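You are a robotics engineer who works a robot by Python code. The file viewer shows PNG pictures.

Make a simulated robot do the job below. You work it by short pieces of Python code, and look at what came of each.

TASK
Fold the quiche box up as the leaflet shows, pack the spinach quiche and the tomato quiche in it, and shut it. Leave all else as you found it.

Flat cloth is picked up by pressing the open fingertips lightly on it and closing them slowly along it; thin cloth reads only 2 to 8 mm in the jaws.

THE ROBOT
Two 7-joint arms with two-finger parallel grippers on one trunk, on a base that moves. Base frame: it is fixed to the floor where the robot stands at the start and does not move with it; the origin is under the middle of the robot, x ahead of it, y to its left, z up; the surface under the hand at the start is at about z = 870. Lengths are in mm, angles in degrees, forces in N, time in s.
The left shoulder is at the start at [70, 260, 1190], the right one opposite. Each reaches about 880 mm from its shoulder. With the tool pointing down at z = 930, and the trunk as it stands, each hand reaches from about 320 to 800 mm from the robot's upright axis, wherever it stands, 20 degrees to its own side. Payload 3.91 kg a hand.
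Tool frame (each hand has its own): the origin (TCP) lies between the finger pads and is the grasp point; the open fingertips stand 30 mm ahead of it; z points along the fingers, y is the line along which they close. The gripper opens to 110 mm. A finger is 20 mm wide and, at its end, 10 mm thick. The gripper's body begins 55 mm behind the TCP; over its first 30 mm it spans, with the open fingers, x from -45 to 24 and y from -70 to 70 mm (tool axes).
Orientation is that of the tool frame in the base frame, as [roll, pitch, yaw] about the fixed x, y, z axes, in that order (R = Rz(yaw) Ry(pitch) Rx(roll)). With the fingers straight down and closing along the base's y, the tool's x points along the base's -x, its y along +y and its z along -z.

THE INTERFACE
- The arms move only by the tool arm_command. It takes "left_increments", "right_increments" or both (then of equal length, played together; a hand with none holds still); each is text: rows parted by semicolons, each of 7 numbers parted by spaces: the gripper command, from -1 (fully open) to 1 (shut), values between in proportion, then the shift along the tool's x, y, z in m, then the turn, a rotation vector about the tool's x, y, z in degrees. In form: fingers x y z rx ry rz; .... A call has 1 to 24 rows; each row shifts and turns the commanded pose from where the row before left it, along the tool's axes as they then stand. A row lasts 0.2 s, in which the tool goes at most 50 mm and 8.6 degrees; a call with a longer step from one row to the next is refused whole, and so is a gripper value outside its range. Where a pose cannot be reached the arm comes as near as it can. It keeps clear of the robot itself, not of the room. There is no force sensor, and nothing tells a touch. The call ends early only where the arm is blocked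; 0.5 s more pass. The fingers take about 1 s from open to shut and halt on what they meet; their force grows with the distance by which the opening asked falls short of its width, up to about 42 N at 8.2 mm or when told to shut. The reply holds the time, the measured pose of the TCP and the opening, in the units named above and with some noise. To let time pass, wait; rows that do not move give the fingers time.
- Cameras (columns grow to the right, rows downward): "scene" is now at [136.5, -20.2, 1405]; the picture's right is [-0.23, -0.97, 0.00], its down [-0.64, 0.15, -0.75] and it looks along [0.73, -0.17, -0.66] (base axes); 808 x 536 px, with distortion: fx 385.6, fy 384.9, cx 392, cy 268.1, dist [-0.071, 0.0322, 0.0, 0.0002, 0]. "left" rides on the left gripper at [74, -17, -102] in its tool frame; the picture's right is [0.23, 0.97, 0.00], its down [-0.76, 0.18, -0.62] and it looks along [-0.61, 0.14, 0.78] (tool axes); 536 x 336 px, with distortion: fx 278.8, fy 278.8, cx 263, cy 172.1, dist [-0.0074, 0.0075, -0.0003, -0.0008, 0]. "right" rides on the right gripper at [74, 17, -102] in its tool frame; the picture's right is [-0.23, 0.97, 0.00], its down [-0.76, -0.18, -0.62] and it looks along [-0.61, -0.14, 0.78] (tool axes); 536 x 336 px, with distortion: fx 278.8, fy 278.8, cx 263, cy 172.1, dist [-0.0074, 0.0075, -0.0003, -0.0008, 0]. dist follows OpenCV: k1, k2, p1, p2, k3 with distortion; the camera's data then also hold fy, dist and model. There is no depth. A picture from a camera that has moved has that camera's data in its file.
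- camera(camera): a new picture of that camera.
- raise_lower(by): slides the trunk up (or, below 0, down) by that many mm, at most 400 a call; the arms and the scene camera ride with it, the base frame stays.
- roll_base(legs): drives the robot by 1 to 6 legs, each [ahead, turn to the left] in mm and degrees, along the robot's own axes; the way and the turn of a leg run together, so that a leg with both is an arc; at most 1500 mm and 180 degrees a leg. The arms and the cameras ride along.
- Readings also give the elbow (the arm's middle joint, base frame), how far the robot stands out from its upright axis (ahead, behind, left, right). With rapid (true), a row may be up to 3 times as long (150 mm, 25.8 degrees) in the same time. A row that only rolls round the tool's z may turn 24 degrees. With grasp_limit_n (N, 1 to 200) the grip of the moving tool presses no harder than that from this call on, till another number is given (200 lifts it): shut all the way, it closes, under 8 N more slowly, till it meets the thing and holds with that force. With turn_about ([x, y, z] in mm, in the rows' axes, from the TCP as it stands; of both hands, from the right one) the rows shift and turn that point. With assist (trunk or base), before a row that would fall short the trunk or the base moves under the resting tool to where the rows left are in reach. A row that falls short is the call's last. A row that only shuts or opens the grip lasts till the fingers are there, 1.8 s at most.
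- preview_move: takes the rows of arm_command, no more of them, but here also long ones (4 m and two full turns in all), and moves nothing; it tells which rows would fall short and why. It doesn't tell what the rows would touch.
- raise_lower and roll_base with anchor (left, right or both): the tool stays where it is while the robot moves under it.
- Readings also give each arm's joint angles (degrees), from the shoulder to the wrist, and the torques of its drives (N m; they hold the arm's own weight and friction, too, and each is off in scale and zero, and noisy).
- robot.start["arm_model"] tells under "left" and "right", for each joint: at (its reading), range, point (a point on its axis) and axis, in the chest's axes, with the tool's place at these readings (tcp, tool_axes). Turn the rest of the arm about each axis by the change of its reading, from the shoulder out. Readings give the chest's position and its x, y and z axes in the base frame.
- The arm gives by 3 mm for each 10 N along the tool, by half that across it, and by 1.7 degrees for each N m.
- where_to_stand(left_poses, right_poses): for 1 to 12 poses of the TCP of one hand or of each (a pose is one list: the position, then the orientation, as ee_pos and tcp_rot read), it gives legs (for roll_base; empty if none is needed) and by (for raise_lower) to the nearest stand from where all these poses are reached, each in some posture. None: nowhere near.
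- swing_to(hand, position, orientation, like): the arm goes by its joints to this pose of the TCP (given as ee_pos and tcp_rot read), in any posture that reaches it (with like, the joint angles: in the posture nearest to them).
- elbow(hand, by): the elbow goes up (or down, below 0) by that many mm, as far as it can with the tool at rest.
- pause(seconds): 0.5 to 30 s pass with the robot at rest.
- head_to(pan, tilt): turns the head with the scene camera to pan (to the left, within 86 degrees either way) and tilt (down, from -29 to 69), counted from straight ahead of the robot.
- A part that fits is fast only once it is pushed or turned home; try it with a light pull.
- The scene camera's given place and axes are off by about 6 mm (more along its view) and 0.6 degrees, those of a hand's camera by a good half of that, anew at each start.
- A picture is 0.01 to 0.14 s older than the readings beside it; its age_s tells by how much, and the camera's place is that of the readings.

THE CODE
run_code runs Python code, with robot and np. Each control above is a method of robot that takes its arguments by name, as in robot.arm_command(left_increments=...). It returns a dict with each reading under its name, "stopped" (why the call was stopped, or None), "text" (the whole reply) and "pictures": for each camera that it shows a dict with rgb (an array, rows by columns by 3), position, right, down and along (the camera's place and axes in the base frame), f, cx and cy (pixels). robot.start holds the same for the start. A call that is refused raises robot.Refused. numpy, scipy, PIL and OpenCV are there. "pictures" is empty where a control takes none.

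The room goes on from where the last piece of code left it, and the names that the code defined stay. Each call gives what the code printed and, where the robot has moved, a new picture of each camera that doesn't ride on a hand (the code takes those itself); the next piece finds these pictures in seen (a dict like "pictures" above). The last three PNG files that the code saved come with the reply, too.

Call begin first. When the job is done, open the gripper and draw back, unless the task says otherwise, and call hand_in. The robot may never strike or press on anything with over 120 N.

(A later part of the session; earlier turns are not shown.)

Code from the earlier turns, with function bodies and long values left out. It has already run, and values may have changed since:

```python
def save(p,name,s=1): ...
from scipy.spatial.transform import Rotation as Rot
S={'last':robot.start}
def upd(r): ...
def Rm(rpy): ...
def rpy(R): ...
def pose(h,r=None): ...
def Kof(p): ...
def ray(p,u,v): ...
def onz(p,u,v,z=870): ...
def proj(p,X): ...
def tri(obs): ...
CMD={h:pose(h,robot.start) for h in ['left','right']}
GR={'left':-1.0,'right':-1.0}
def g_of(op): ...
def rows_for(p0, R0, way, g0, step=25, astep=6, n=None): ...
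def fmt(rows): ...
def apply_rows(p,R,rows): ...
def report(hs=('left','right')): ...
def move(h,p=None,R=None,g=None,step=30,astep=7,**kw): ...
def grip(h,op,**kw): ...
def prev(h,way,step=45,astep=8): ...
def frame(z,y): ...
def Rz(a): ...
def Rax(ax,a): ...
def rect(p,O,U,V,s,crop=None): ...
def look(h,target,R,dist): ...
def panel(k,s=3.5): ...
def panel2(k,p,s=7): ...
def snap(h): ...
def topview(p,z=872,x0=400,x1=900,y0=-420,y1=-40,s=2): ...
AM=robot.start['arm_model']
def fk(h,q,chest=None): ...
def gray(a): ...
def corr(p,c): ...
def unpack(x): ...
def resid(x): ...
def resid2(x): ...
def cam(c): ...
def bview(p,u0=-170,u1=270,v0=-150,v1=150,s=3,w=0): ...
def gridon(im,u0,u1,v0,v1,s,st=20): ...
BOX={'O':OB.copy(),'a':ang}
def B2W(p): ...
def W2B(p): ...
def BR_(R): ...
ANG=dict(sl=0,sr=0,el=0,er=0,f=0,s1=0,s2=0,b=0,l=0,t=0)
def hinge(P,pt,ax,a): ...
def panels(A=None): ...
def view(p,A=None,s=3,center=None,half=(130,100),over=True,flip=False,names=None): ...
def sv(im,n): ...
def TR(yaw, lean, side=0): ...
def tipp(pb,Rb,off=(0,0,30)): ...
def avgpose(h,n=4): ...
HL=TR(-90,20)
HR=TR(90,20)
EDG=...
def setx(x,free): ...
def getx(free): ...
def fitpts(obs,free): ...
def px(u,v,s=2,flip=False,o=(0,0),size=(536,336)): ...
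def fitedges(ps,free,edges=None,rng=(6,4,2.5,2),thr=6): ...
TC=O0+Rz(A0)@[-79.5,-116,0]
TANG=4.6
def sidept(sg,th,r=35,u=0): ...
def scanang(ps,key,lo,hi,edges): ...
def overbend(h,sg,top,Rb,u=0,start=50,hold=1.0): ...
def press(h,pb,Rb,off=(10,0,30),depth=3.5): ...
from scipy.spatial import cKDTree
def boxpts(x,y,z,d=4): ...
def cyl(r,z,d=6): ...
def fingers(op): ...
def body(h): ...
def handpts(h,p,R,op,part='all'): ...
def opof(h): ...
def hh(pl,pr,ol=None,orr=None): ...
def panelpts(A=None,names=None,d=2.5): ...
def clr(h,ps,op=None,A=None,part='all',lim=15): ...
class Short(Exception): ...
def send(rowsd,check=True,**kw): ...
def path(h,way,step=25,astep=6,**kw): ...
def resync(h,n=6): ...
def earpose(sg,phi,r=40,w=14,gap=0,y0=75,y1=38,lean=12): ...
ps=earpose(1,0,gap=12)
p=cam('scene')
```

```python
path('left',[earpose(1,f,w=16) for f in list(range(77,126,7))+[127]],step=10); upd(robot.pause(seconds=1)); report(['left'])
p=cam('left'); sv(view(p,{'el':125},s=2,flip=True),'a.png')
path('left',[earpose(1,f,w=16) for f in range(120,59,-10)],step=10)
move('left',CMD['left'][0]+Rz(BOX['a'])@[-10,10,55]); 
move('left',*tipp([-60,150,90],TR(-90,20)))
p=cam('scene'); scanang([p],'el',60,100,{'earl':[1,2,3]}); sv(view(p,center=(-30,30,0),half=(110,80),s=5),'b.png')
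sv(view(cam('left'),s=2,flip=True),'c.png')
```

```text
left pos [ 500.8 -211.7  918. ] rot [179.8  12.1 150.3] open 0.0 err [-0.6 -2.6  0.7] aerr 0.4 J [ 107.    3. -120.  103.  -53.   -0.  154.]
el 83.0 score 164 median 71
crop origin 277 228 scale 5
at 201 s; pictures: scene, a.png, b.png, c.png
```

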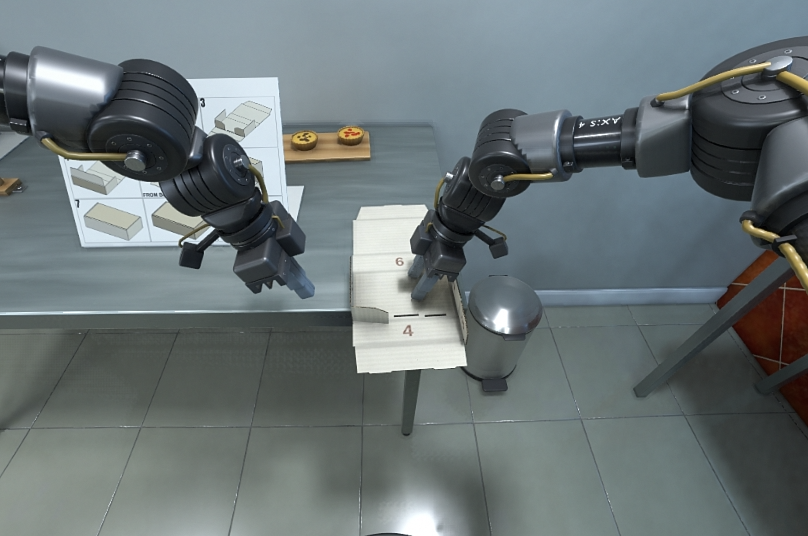

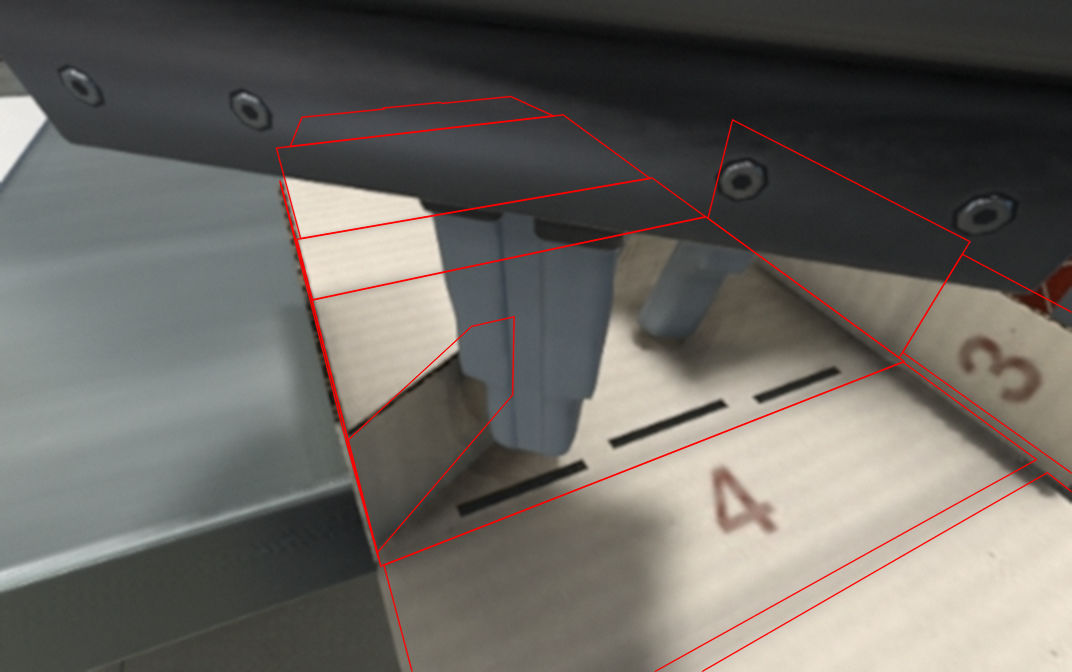

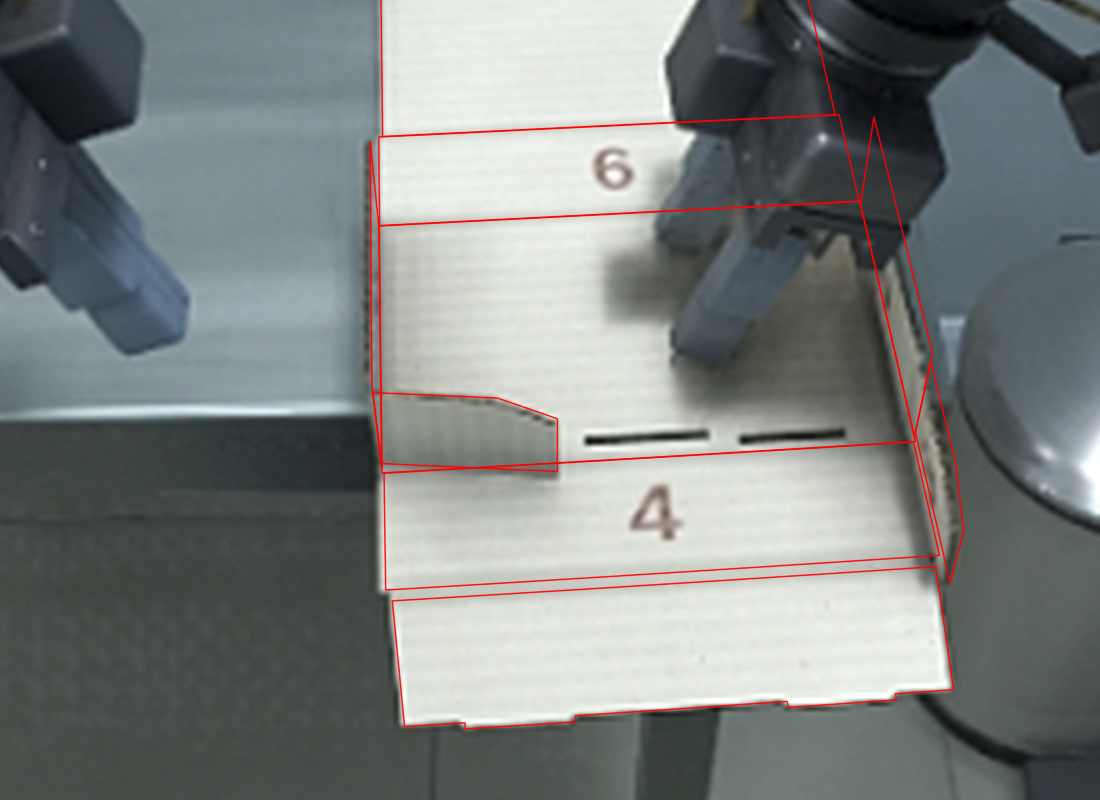

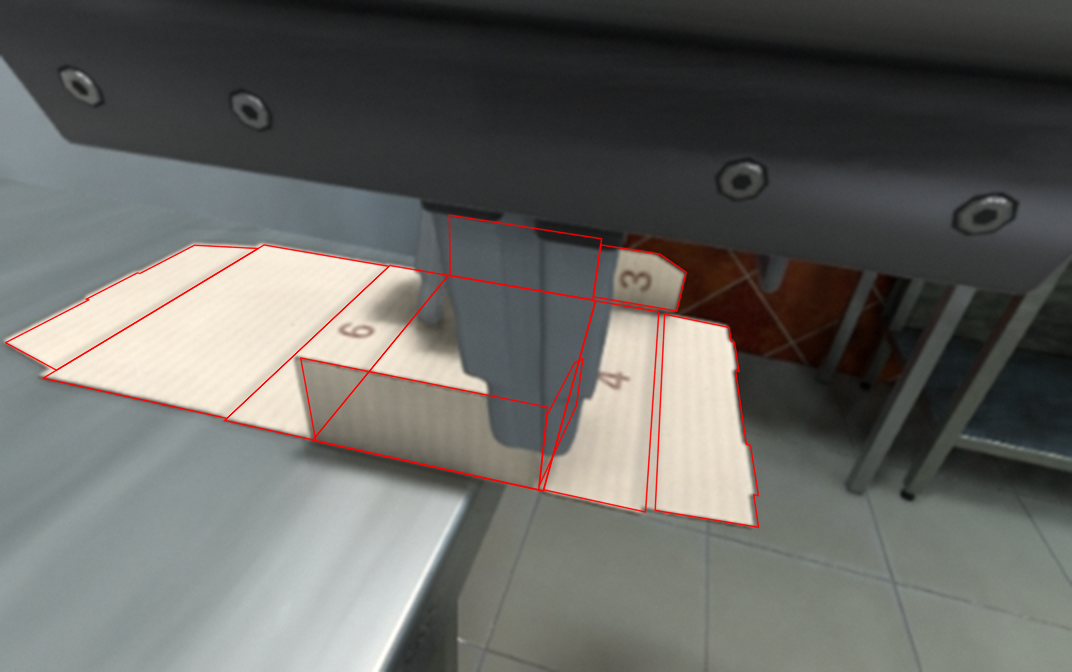

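```python
ps=earpose(1,62,w=16); path('left',[(ps[0]+[0,0,60],ps[1]),ps],step=20)
path('left',[earpose(1,f,w=16) for f in list(range(70,131,7))+[131]],step=10); upd(robot.pause(seconds=1))
path('left',[earpose(1,f,w=16) for f in range(124,59,-10)],step=10)
move('left',CMD['left'][0]+Rz(BOX['a'])@[-10,10,55]); move('left',*tipp([-40,120,90],HL),g=g_of(40))
p=cam('scene'); scanang([p],'el',60,100,{'earl':[1,2,3]})
path('right',[(CMD['right'][0]+[0,0,70],),(*tipp([-90,-130,85],TR(75,12)),g_of(0))],step=20)
print(clr('left',tipp([15,28,0],HL,(10,0,30))))
path('left',[tipp([15,28,80],HL,(10,0,30)),tipp([15,28,10],HL,(10,0,30))],step=20); press('left',[15,28],HL,depth=4.5)
p=cam('scene'); fitedges([p],['x','y','a'],{k:v for k,v in EDG.items() if k[:3] not in('sid','ear')})
print(hh(CMD['left'],earpose(-1,131)))
ps=earpose(-1,0,gap=12); path('right',[(ps[0]+[0,0,45],ps[1]),ps],step=20)
path('right',[earpose(-1,f,w=14+2*f/90) for f in range(0,71,7)],step=10); report()
sv(view(cam('right'),{'er':70},s=2,flip=True),'a.png')
```

```text
el 91.0 score 151 median 80
{'base': 0.2, 'back': 9.0, 'table': 2.0}
left free err [ 1.1 -1.9  0.3] pressed err [ 1.3 -2.2  4.4] dtorque [-5.9  0.3 -2.9  1.  -1.1 -0.1 -0. ]
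edgefit {'x': np.float64(554.3), 'y': np.float64(-250.9), 'a': np.float64(8.7)} n 123 inl 120
30.1
left pos [ 566.7 -223.3  903.3] rot [179.8  20.3  98.4] open 39.5 err [ 1.4 -2.1  4.5] aerr 0.4 J [ 102.    6. -124.   84.  -38.   16.   88.]
right pos [ 480.8 -324.3  916.4] rot [-179.9   12.  -120. ] open 0.1 err [-0.4 -0.5 -0.5] aerr 0.2 J [ 106.   17. -119.  115.  -53.   -4.  130.]
at 226 s; pictures: scene, a.png
```

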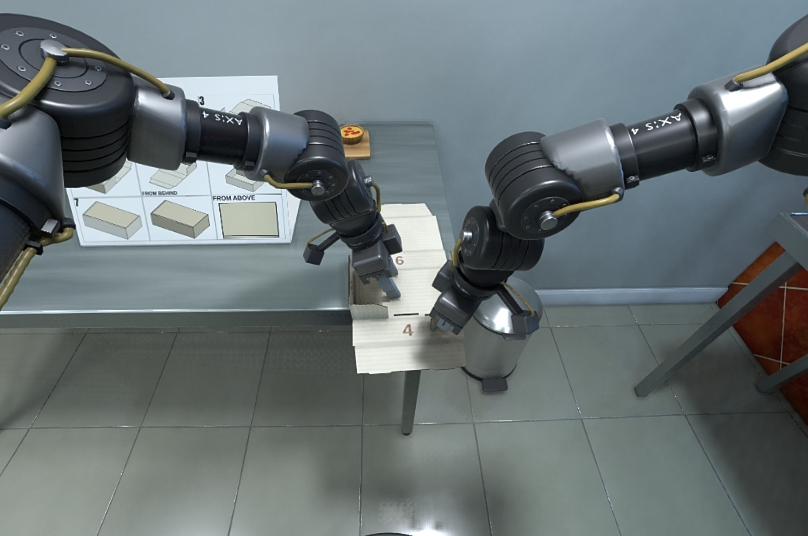

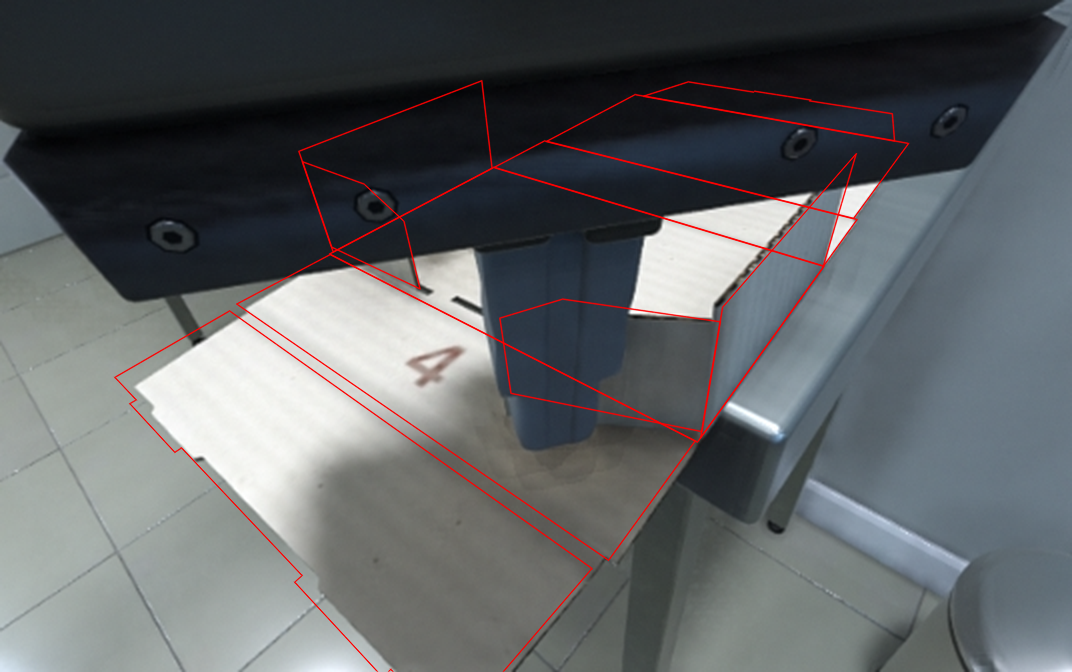

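```python
path('right',[earpose(-1,f,w=min(20,16+(f-70)/4)) for f in list(range(74,100,4))],step=10)
sv(view(cam('right'),{'er':98},s=2,flip=True),'a.png')
path('right',[earpose(-1,f,w=20) for f in list(range(103,127,6))+[126]],step=10); upd(robot.pause(seconds=1)); report(['right'])
sv(view(cam('right'),{'er':125},s=2,flip=True),'b.png')
path('right',[earpose(-1,f,w=21) for f in range(120,59,-10)],step=10)
move('right',CMD['right'][0]+Rz(BOX['a'])@[-10,-10,55]); move('right',*tipp([-60,-130,70],TR(90,20)),g=g_of(110)); grip('right',110)
p=cam('scene'); scanang([p],'er',60,110,{'earr':[1,2,3]}); sv(view(p,center=(-30,0,0),half=(110,80),s=5),'c.png')
```

```text
right pos [ 517.3 -310.8  921. ] rot [-180.    12.2 -133.4] open 0.1 err [-1.2 -1.4 -0.3] aerr 0.2 J [ 105.   14. -117.  106.  -56.   -2.  139.]
er 88.0 score 166 median 49
crop origin 294 225 scale 5
at 234 s; pictures: scene, a.png, b.png, c.png
```

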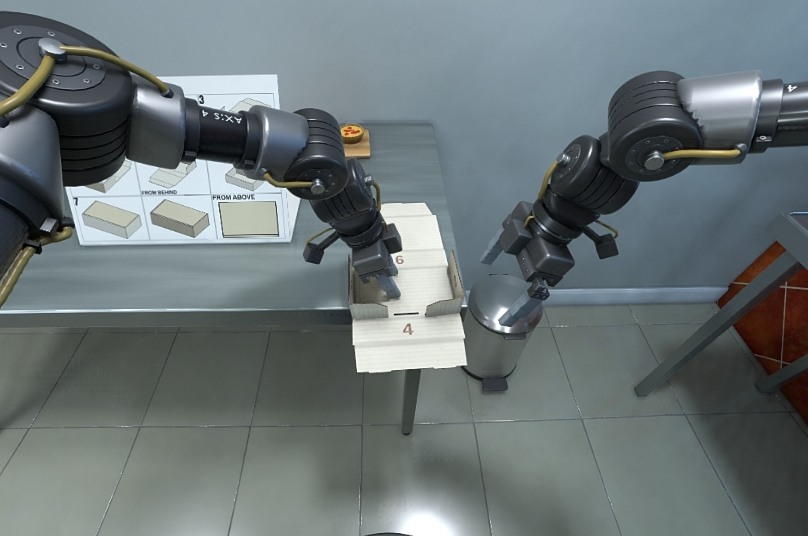

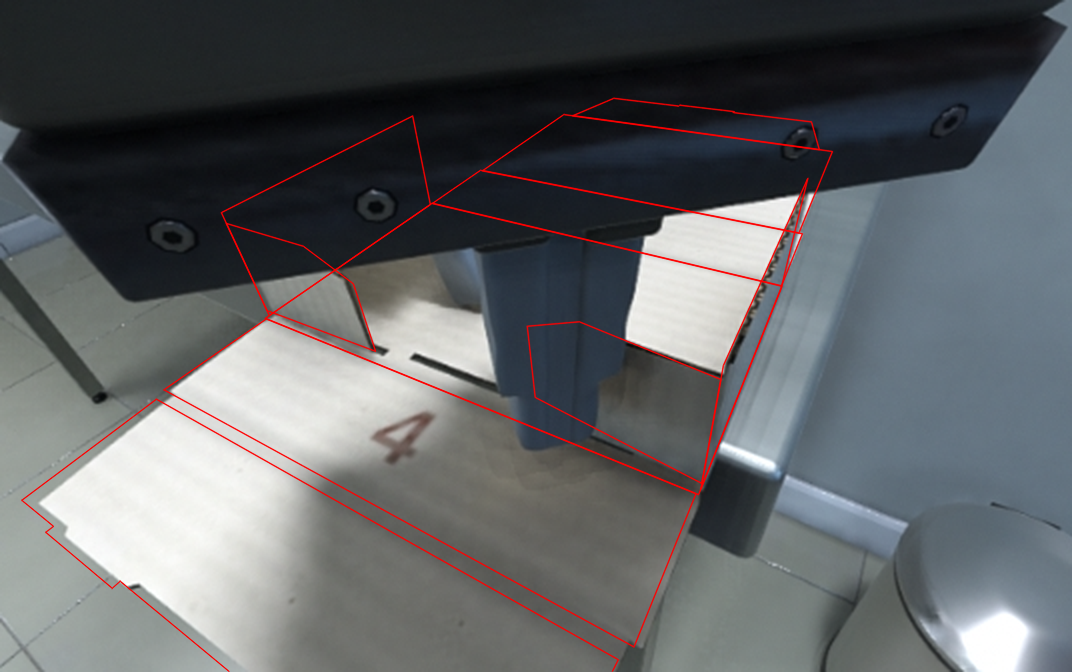

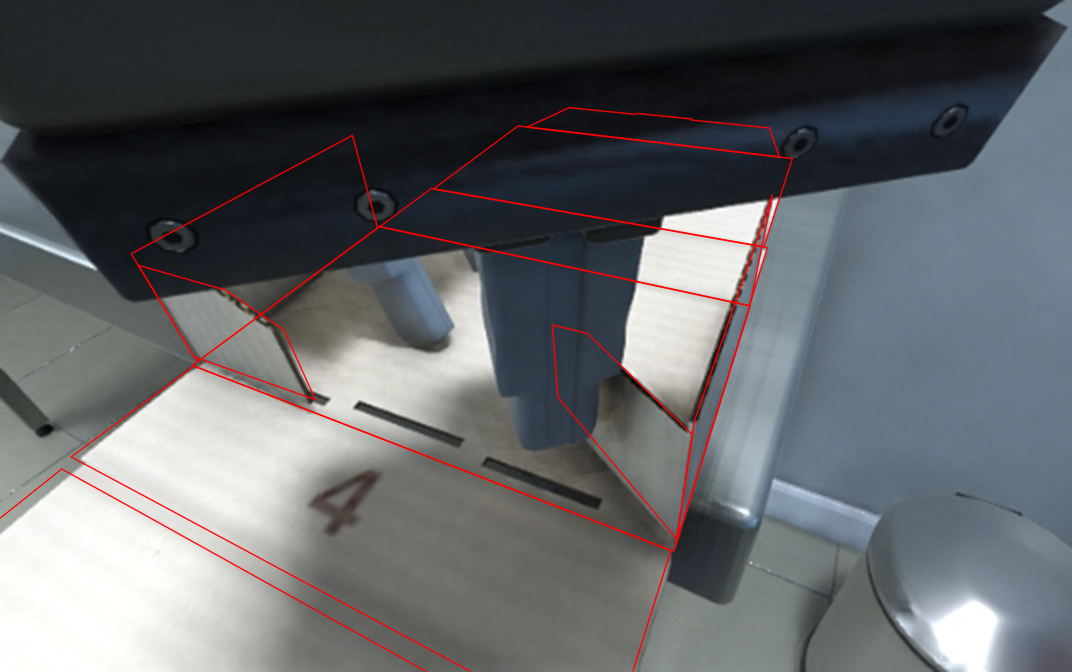

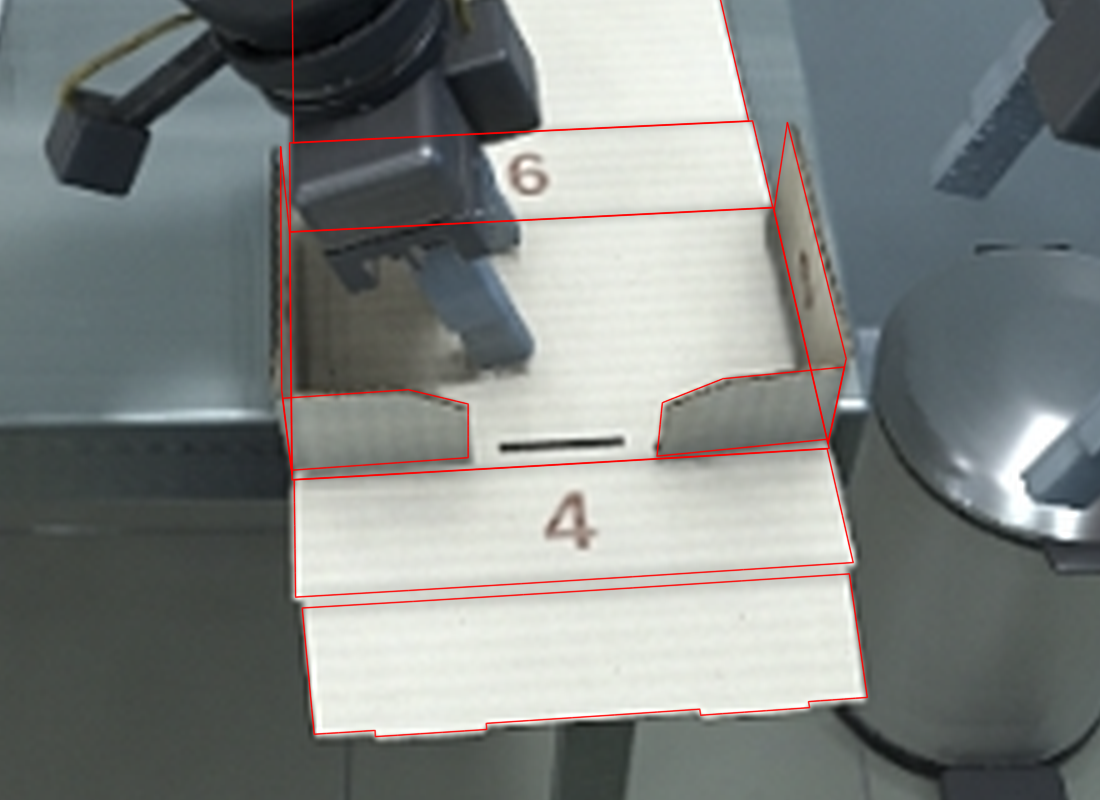

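```python
d=Rz(BOX['a'])@np.array([42,0,0.]); move('left',CMD['left'][0]+d,step=3); BOX['O']+=d*.9
FLAT={k:v for k,v in EDG.items() if k[:3] not in('sid','ear')}
p=cam('scene'); fitedges([p],['x','y','a'],FLAT,rng=(8,6,4,2.5,2)); sv(view(p,center=(30,0,0),half=(160,120),s=4),'a.png')
print('table corner',W2B(TC),W2B(TC+Rz(TANG)@[0,200,0]),W2B(TC+Rz(TANG)@[300,0,0]))
def ik(h,P,R,q0=None,chest=None,it=60):
    q=np.array(S['last'][h+'_joint angles'] if q0 is None else q0,float); rg=np.array(AM[h]['range'])
    for i in range(it):
        p,RR,pts,axs=fk(h,q,chest)
        e=np.concatenate([(P-p)/200,Rot.from_matrix(R@RR.T).as_rotvec()])
        if np.linalg.norm(e)<1e-3: break
        J=np.vstack([np.cross(axs,p-pts).T/200,axs.T])
        e=e*min(1,.35/np.linalg.norm(e)); w=np.ones(7)
        for k in range(3):
            Jw=J*w; dq=np.degrees(w*(Jw.T@np.linalg.solve(Jw@Jw.T+1e-3*np.eye(6),e)))
            bad=((q+dq<rg[:,0]+2)&(dq<0))|((q+dq>rg[:,1]-2)&(dq>0))
            if not (bad&(w>0)).any(): break
            w[bad]=0
        q=np.clip(q+dq,rg[:,0]+1,rg[:,1]-1)
    p,RR,_,_=fk(h,q,chest); err=np.linalg.norm(P-p)+3*np.degrees(np.linalg.norm(Rot.from_matrix(R@RR.T).as_rotvec()))
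    return q,err,np.minimum(q-rg[:,0],rg[:,1]-q).min()
def chain(f,psi,r,off=1.5):
    d=lambda a:np.array([-np.cos(np.radians(a)),np.sin(np.radians(a))]); n=lambda a:np.array([-np.sin(np.radians(a)),-np.cos(np.radians(a))])
    return np.array([-54,-1.])+44*d(f)+4*d(f+psi/2)+r*d(f+psi)+off*n(f+psi), n(f+psi), d(f+psi)
def FR(tilt,lean): # right hand: closing axis in the u-w plane, pointing forward by tilt, leaning right by lean
    return Rax([0,1,0],-tilt)@TR(90,lean)
print(FR(45,0).round(2))
for lean in (0,20,35):
  for tilt,pb in [(45,[-140,0,-25]),(45,[-60,0,60]),(45,[-40,0,35]),(0,[-52,0,18])]:
    ps=tipp(pb,FR(tilt,lean)); q,e,m=ik('right',*ps); print(lean,tilt,pb,q.round(0),round(e,1),prev('right',[ps])[:90])
```

```text
edgefit {'x': np.float64(589.1), 'y': np.float64(-246.1), 'a': np.float64(8.2)} n 130 inl 118
crop origin 240 143 scale 4
table corner [ -71.1 -105.2    0. ] [-58.7  94.4   0. ] [ 228.3 -123.9    0. ]
[[-0.  -0.7  0.7]
 [-1.   0.   0. ]
 [-0.  -0.7 -0.7]]
0 45 [-140, 0, -25] [  98.    1. -129.  128.  -60.  -55.  120.] 71.8 right hand would fall short: row 1 (row 1: joint 2, 5 at its end (1 is at the shoulder); s
0 45 [-60, 0, 60] [ 112.  -11. -126.  119.  -70.  -36.  127.] 0.0 every row is in reach
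0 45 [-40, 0, 35] [ 108.   -9. -127.  113.  -68.  -39.  120.] 0.3 every row is in reach
0 0 [-52, 0, 18] [ 107.   -3. -123.   84.  -58.   20.   84.] 0.0 every row is in reach
20 45 [-140, 0, -25] [  92.    6. -129.  131.  -49.  -70.   99.] 0.2 every row is in reach
20 45 [-60, 0, 60] [ 103.   15. -120.  125.  -43.  -50.   85.] 0.0 every row is in reach
20 45 [-40, 0, 35] [  98.   17. -120.  120.  -36.  -49.   74.] 0.0 every row is in reach
20 0 [-52, 0, 18] [ 102.   13. -118.   92.  -45.   15.   80.] 0.2 every row is in reach
35 45 [-140, 0, -25] [  66.   37. -110.  129.    2.  -52.   15.] 0.2 every row is in reach
35 45 [-60, 0, 60] [  91.   32. -114.  124.  -16.  -40.   45.] 0.0 every row is in reach
35 45 [-40, 0, 35] [  88.   31. -116.  118.  -11.  -37.   40.] 0.0 every row is in reach
35 0 [-52, 0, 18] [  96.   23. -115.   95.  -34.   16.   74.] 0.2 every row is in reach
at 238 s; pictures: scene, a.png
```

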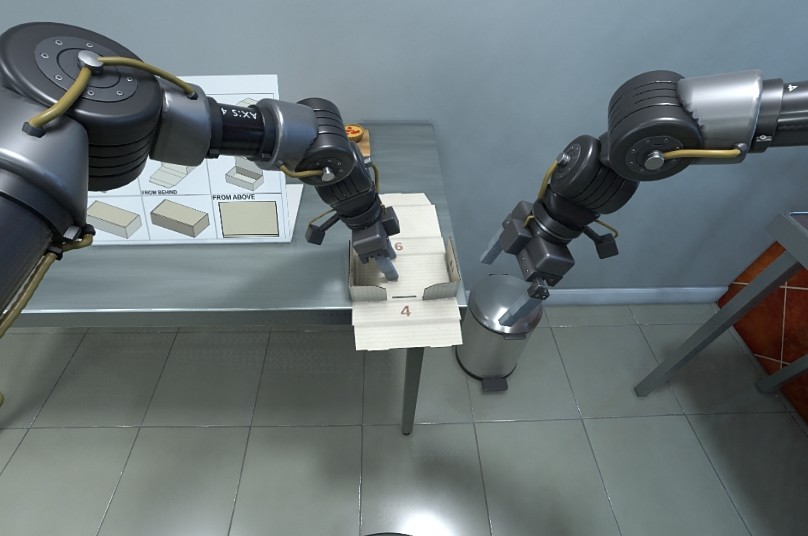

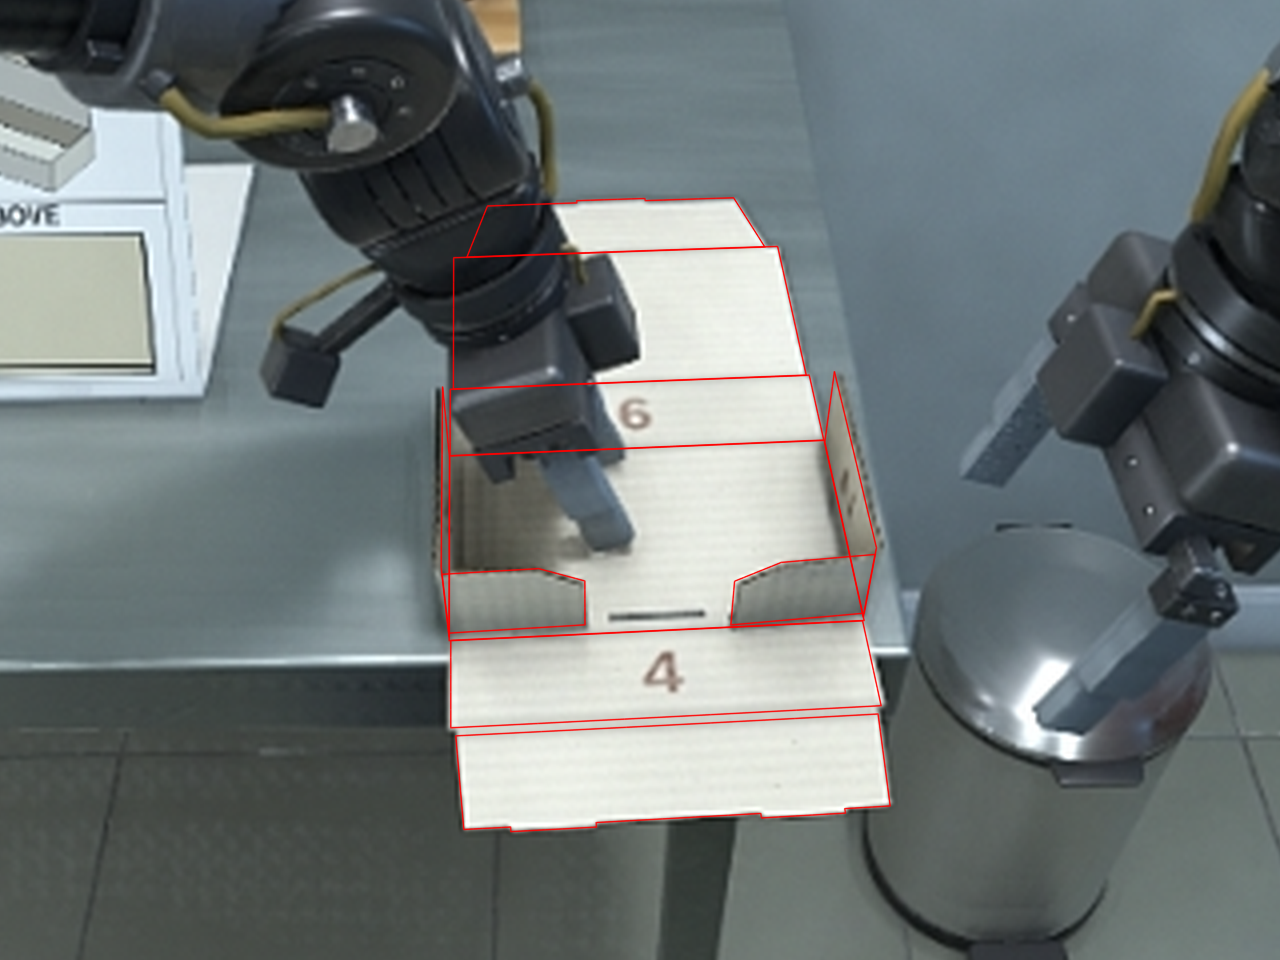

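```python
LEAN=20; VP=-8
def pushpose(f,psi,r=29,op=40,tilt=45,gap=0,v=None):
    Rb=FR(tilt,LEAN); c,n,d=chain(f,psi,r,1+gap)
    ysg=1 if Rb[0,1]>0 else -1
    T=np.array([[x,ysg*(op/2+y),0] for x in(-10,10) for y in (0,9)])@Rb.T
    j=np.argmin(T[:,[0,2]]@n); pb=np.array([c[0]-T[j,0],VP if v is None else v,c[1]-T[j,2]])
    return tipp(pb,Rb)
def pinch(psi,r=26,wa=20,gap=0,f=90):
    Bp,_,_=chain(f,psi,r,1); A=np.array([-55.5-gap,wa]); dv=Bp-A; op=np.linalg.norm(dv); tilt=np.degrees(np.arctan2(dv[1],dv[0]))
    Rb=FR(tilt,LEAN); m=(A+Bp)/2
    return tipp([m[0],VP,m[1]],Rb,(10,0,30)),op,tilt
seq=[(0,0),(15,38),(45,38),(70,38),(90,38),(90,60),(90,80)]
PP=[(pushpose(*s),40) for s in seq]+[pinch(a)[:2] for a in (90,120,150,170)]
for a in (70,80,90,105,120,135,150,165,175): print(a,np.array(pinch(a)[1:]))
Hp=np.vstack([handpts('right',*p,o)[::2] for p,o in PP]); T1=cKDTree(Hp)
Sp=np.vstack([panelpts({'f':90,'s1':a/2,'s2':a/2},['inner'],4)['inner'] for a in range(0,181,6)]); T2=cKDTree(Sp)
T3=cKDTree(np.vstack(list(panelpts(names=['sidel','sider','earl']).values())))
res=[]
for yaw in (-20,-35,-145,-160,-180,-200):
  for side in (0,15,30):
    for fw in (-15,0,10):
      Rb=Rax([1,0,0],-side)@Rax([0,1,0],-fw)@TR(yaw,0)
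      for c,v0 in ((20,15),(26,25)):
        ps=tipp([c,v0,3],Rb); H=handpts('left',*ps,0)[::3]
        cl=[T.query(H,distance_upper_bound=60)[0].min() for T in (T1,T2,T3)]
        if min(cl)>6:
            q,e,m=ik('left',*ps); res.append((yaw,side,fw,c,v0,np.array(cl),round(e,1),round(m),q.round(0)))
for r in res:
    if r[6]<1: print(*r)
```

```text
70 [45.6 52.3]
80 [43.2 46.9]
90 [40.5 41.5]
105 [35.9 33.2]
120 [30.8 24.7]
135 [25.2 15.8]
150 [19.3  6. ]
165 [13.2 -5.8]
175 [  9.1 -16.8]
-20 30 -15 26 25 [19.1 25.9 11.9] 0.0 25 [  91.    2. -114.   47.  -54.   46.  127.]
-20 30 0 20 15 [ 8.   9.9 10.7] 0.0 31 [  91.   13. -106.   74.  -46.   16.  141.]
-20 30 0 26 25 [16.6 14.9 15.1] 0.0 32 [  91.   14. -107.   73.  -46.   17.  140.]
-35 30 -15 26 25 [21.  23.6 11.3] 0.0 26 [  92.    3. -117.   50.  -50.   48.  116.]
-35 30 0 26 25 [16.   7.5 14.7] 0.0 36 [  92.   13. -110.   74.  -43.   19.  127.]
-145 15 -15 20 15 [ 9.  13.2 24.2] 0.0 7 [  99.   -9. -140.   49.  -35.   57.   27.]
-145 15 -15 26 25 [18.8 18.4 25.1] 0.0 6 [  99.   -8. -141.   48.  -35.   58.   25.]
-145 30 -15 20 15 [23.7 10.6  8.1] 0.1 9 [  98.    2. -138.   59.  -15.   51.   33.]
-145 30 -15 26 25 [33.6 20.  12.3] 0.1 8 [  98.    2. -139.   58.  -15.   52.   32.]
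-160 15 -15 26 25 [10.2 26.6 22.1] 0.0 3 [ 100.   -8. -144.   50.  -29.   58.   16.]
-160 30 -15 20 15 [12.1 18.9  7.5] 0.0 6 [  99.    1. -141.   60.  -10.   51.   22.]
-160 30 -15 26 25 [23.3 28.1 11.3] 0.0 5 [  99.    2. -142.   59.  -10.   53.   21.]
-160 30 0 26 25 [20.7  8.1 15.5] 0.0 6 [ 104.    6. -141.   78.  -11.   26.   23.]
-180 30 -15 26 25 [24.6 30.3 11.7] 0.0 4 [  99.    1. -143.   59.   -8.   53.    3.]
-180 30 0 26 25 [13.1 10.9 16. ] 0.0 4 [ 105.    5. -143.   78.   -8.   26.    4.]
-200 30 -15 26 25 [19.8 26.2 11.9] 0.0 4 [  99.    2. -143.   59.   -9.   53.  -18.]
-200 30 0 20 15 [ 7.2  6.7 10.7] 0.0 4 [ 105.    4. -143.   79.   -8.   25.  -14.]
-200 30 0 26 25 [16.3 11.6 15.1] 0.0 4 [ 105.    5. -143.   78.   -8.   26.  -15.]
at 238 s; pictures: none, as the robot has not moved
```

```python
def force(h,dt):
    p,RR,pts,axs=fk(h,S['last'][h+'_joint angles']); J=np.cross(axs,p+RR[:,2]*30-pts)/1000
    return np.linalg.lstsq(J,dt,rcond=None)[0]
def lowoff(Rb,op=0):
    T=np.array([[x,s*(op/2+y),30] for x in(-10,10) for y in (0,9) for s in(1,-1)]); z=(T@Rb.T)[:,2]; return T[z<z.min()+.05].mean(0)
HB=Rax([1,0,0],-28)@Rax([0,1,0],13)@TR(-158,0)
off=lowoff(HB); print(off); ps=tipp([22,26,0],HB,off)
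H=handpts('left',*ps,0); print([T.query(H)[0].min().round(1) for T in (T1,T2,T3)])
up=tipp([22,26,70],HB,off)
path('right',[tipp([-130,-130,90],TR(90,20))])
path('left',[(CMD['left'][0]+[0,0,70],)],step=20); grip('left',0)
print(prev('left',[up,ps]))
path('left',[up],astep=7); report(['left'])
path('left',[tipp([22,26,10],HB,off)],step=15); press('left',[22,26],HB,off,depth=5.5); report(['left'])
p=cam('scene'); fitedges([p],['x','y','a'],FLAT)
sv(view(cam('left'),s=2,flip=True),'a.png')
```

```text
[10. -9. 30.]
[np.float64(4.0), np.float64(13.2), np.float64(12.1)]
every row is in reach
left pos [ 607.7 -214.9  974.1] rot [157.3  21.1  22.5] open 0.0 err [ 0.1 -1.4 -0.6] aerr 0.2 J [ 106.    4. -130.   66.  -28.   50.   17.]
left free err [-0.1 -0.9 -0.3] pressed err [-0.6 -0.5  3.1] dtorque [-4.5 -0.4 -2.1  1.7 -0.6 -0.3  0. ]
left pos [ 607.  -214.   902.6] rot [157.2  21.1  22.8] open 0.0 err [-0.6 -0.5  3.1] aerr 0.2 J [  98.    3. -129.   62.  -30.   45.   12.]
edgefit {'x': np.float64(589.9), 'y': np.float64(-246.4), 'a': np.float64(8.2)} n 132 inl 124
at 250 s; pictures: scene, a.png
```

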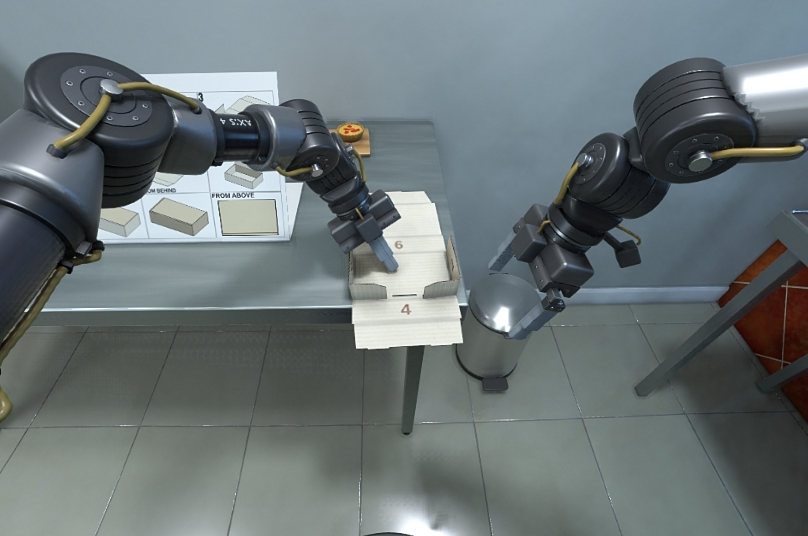

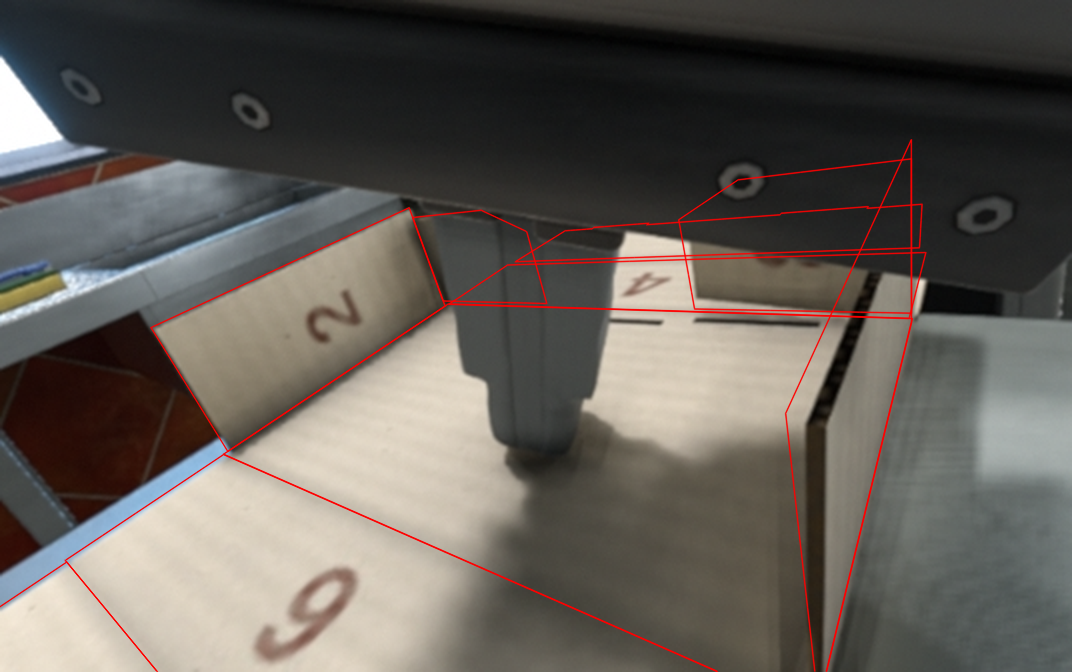

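```python
move('left',CMD['left'][0]+[0,0,-1.5],step=2)
ps=pushpose(0,0); U=Rz(BOX['a'])[:,0]; Z=np.array([0,0,1.])
a1=(ps[0]-U*32+Z*50,ps[1],g_of(40)); a2=(ps[0]-U*32-Z*17,ps[1]); a3=(ps[0]-Z*17,ps[1])
for a in (a1,a2,a3): print(clr('right',a,40,lim=25))
print(prev('right',[a1[:2],a2,a3]))
path('right',[a1],step=20); report(['right'])
path('right',[a2,a3],step=12)
path('right',[pushpose(f,s) for f,s in [(0,0),(4,5),(8,10),(13,16),(18,22),(24,28),(30,33),(37,36),(45,38)]],step=8); report()
ANG.update(f=45,s1=20,s2=18,sl=87)
sv(view(cam('scene'),center=(-50,0,20),half=(110,80),s=5),'a.png'); sv(view(cam('right'),s=2,flip=True),'b.png')
```

```text
{}
{'inner': 23.7}
{'inner': 0.4}
right hand would fall short: row 1, 2 (row 1: joint 3, 4 at its end (1 is at the shoulder); short by 9.0 mm and 3.0 degrees; another posture of the arm reaches the last pose; with assist the robot looks for a place from which the rows are in reach)
Traceback (most recent call last):
  File "code35", line 7, in <module>
    path('right',[a1],step=20); report(['right'])
    ~~~~^^^^^^^^^^^^^^^^^^^^^^
  File "code26", line 29, in path
    return send({h:rows},**kw)
  File "code26", line 11, in send
    if 'every row is in reach' not in tx: raise Short(tx)
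                                          ^^^^^^^^^^^^^^^
Short: right hand would fall short: row 8 (row 8: joint 3, 4 at its end (1 is at the shoulder); short by 10.0 mm and 3.0 degrees; another posture of the arm reaches the last pose; with assist the robot looks for a place from which the rows are in reach)
at 250 s; pictures: scene
```

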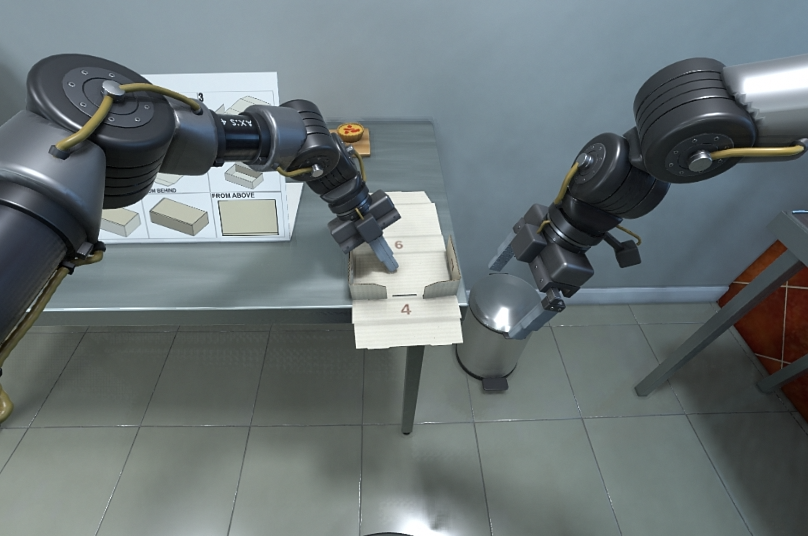

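```python
V=Rz(BOX['a'])[:,1]
a1=(ps[0]-V*125-U*4+Z*40,ps[1],g_of(40)); a2=(ps[0]-V*125-U*4-Z*19,ps[1]); a3=(ps[0]-U*4-Z*19,ps[1])
for t in np.linspace(0,1,6): print(clr('right',(a2[0]+(a3[0]-a2[0])*t,ps[1]),40,lim=30))
print(clr('right',a1,40,lim=30))
print(prev('right',[a1[:2],a2,a3]+[pushpose(f,s) for f,s in [(0,0),(18,22),(45,38),(90,38),(90,80)]]))
path('right',[a1],step=20); report(['right'])
path('right',[a2,a3],step=15)
path('right',[pushpose(f,s) for f,s in [(0,0),(4,5),(8,10),(13,16),(18,22),(24,28),(30,33),(37,36),(45,38)]],step=8); report()
ANG.update(f=45,s1=20,s2=18,sl=87)
sv(view(cam('scene'),center=(-50,0,20),half=(110,80),s=5),'a.png'); sv(view(cam('right'),s=2,flip=True),'b.png')
```

```text
{}
{'inner': 23.1}
{'inner': 1.9}
{'inner': 0.6}
{'inner': 0.4}
{'inner': 0.5}
{}
every row is in reach
right pos [ 437.7 -413.1  906.8] rot [-133.2   13.7  -67.7] open 40.2 err [-1.5 -0.2 -0.2] aerr 0.5 J [  83.   50. -113.  143.  -27.  -61.   43.]
left pos [ 607.4 -214.2  902.4] rot [157.1  21.2  22.7] open 0.0 err [-0.2 -0.7  4.4] aerr 0.2 J [  98.    3. -129.   62.  -30.   46.   12.]
right pos [ 458.  -283.3  935.4] rot [-133.2   13.9  -67.4] open 40.1 err [-1.7  0.4 -0.8] aerr 0.1 J [ 100.   11. -118.  135.  -61.  -59.  105.]
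crop origin 294 208 scale 5
at 260 s; pictures: scene, a.png, b.png
```

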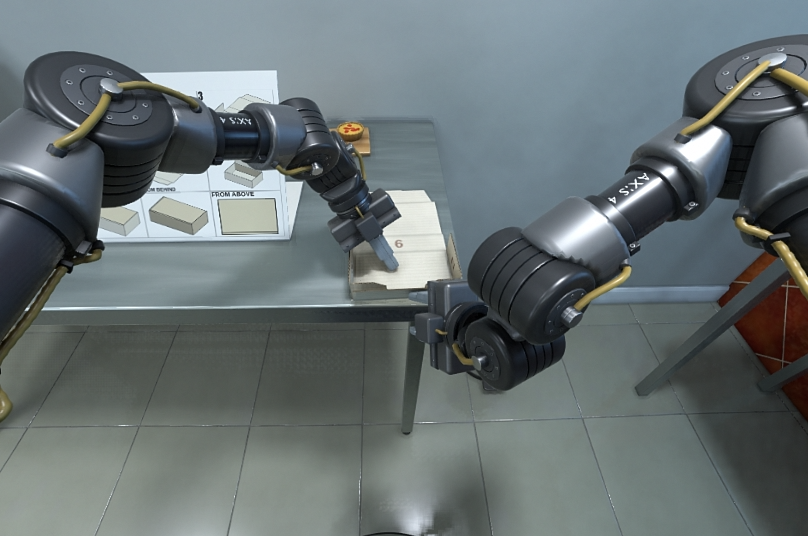

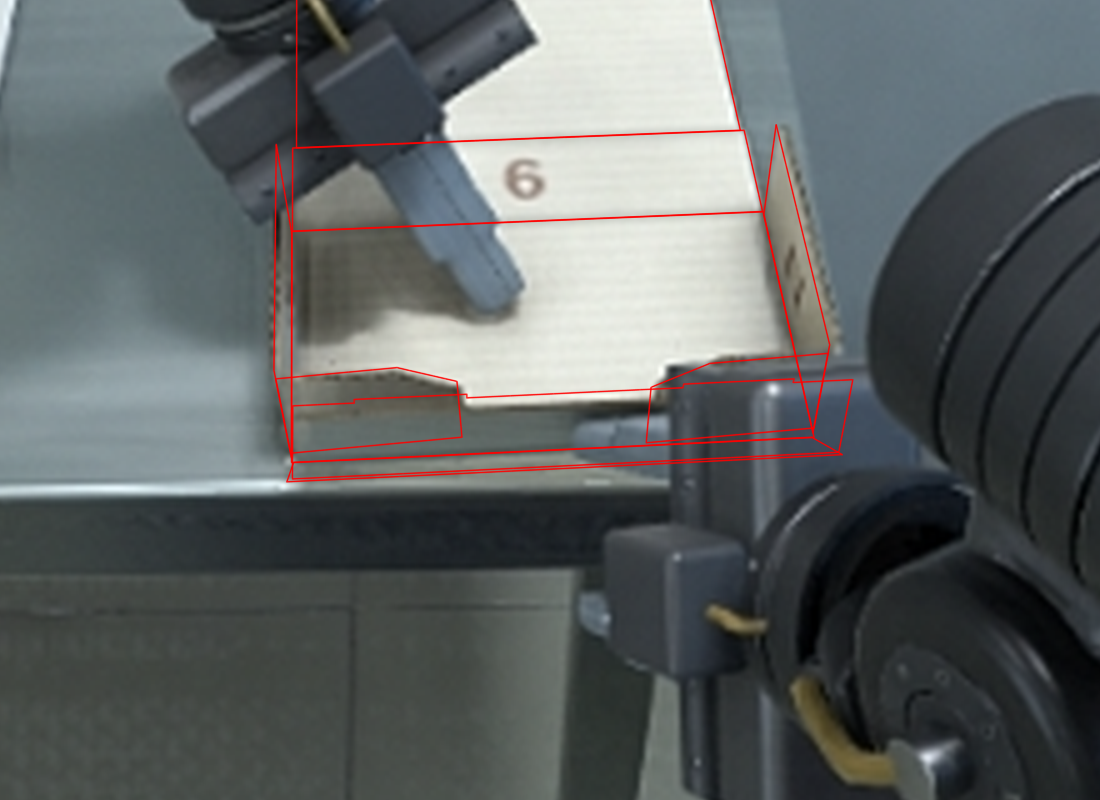

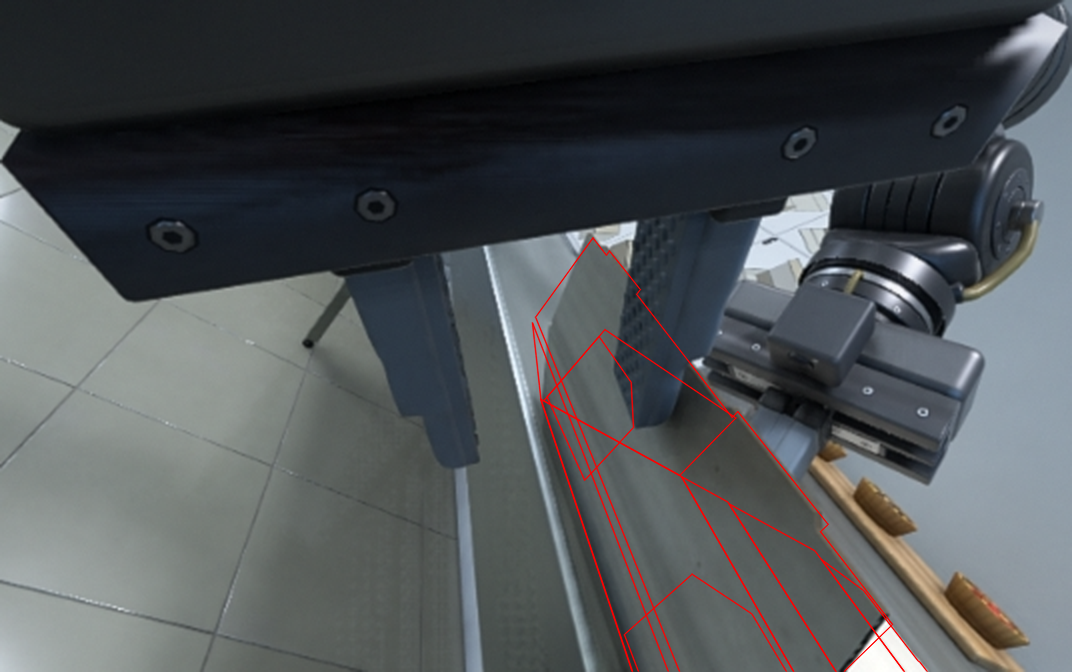

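```python
p=cam('right'); fitpts([(p,'inner',1,px(590,235,2,True)),(p,'front',1,px(554,325,2,True))],['f','s1'])
path('right',[pushpose(f,s,r=30) for f,s in [(55,32),(63,30),(71,30),(79,30),(86,32),(90,36)]],step=6); report()
ANG.update(f=90,s1=18,s2=18)
sv(view(cam('scene'),center=(-50,0,20),half=(110,80),s=5),'a.png'); sv(view(cam('right'),s=2,flip=True),'b.png'); sv(view(cam('left'),s=2,flip=True),'c.png')
```

```text
fit {'f': np.float64(57.9), 's1': np.float64(-7.6)} res [-0.2  4.1  0.2  2.3]
left pos [ 607.4 -214.2  902.4] rot [157.1  21.1  22.7] open 0.0 err [-0.2 -0.7  4.4] aerr 0.2 J [  98.    3. -129.   62.  -30.   46.   12.]
right pos [ 511.1 -274.9  944.4] rot [-133.1   13.9  -67.3] open 40.1 err [-3.5  0.8 -1.1] aerr 0.2 J [  97.   20. -111.  126.  -50.  -51.   81.]
crop origin 294 208 scale 5
at 262 s; pictures: scene, a.png, b.png, c.png
```

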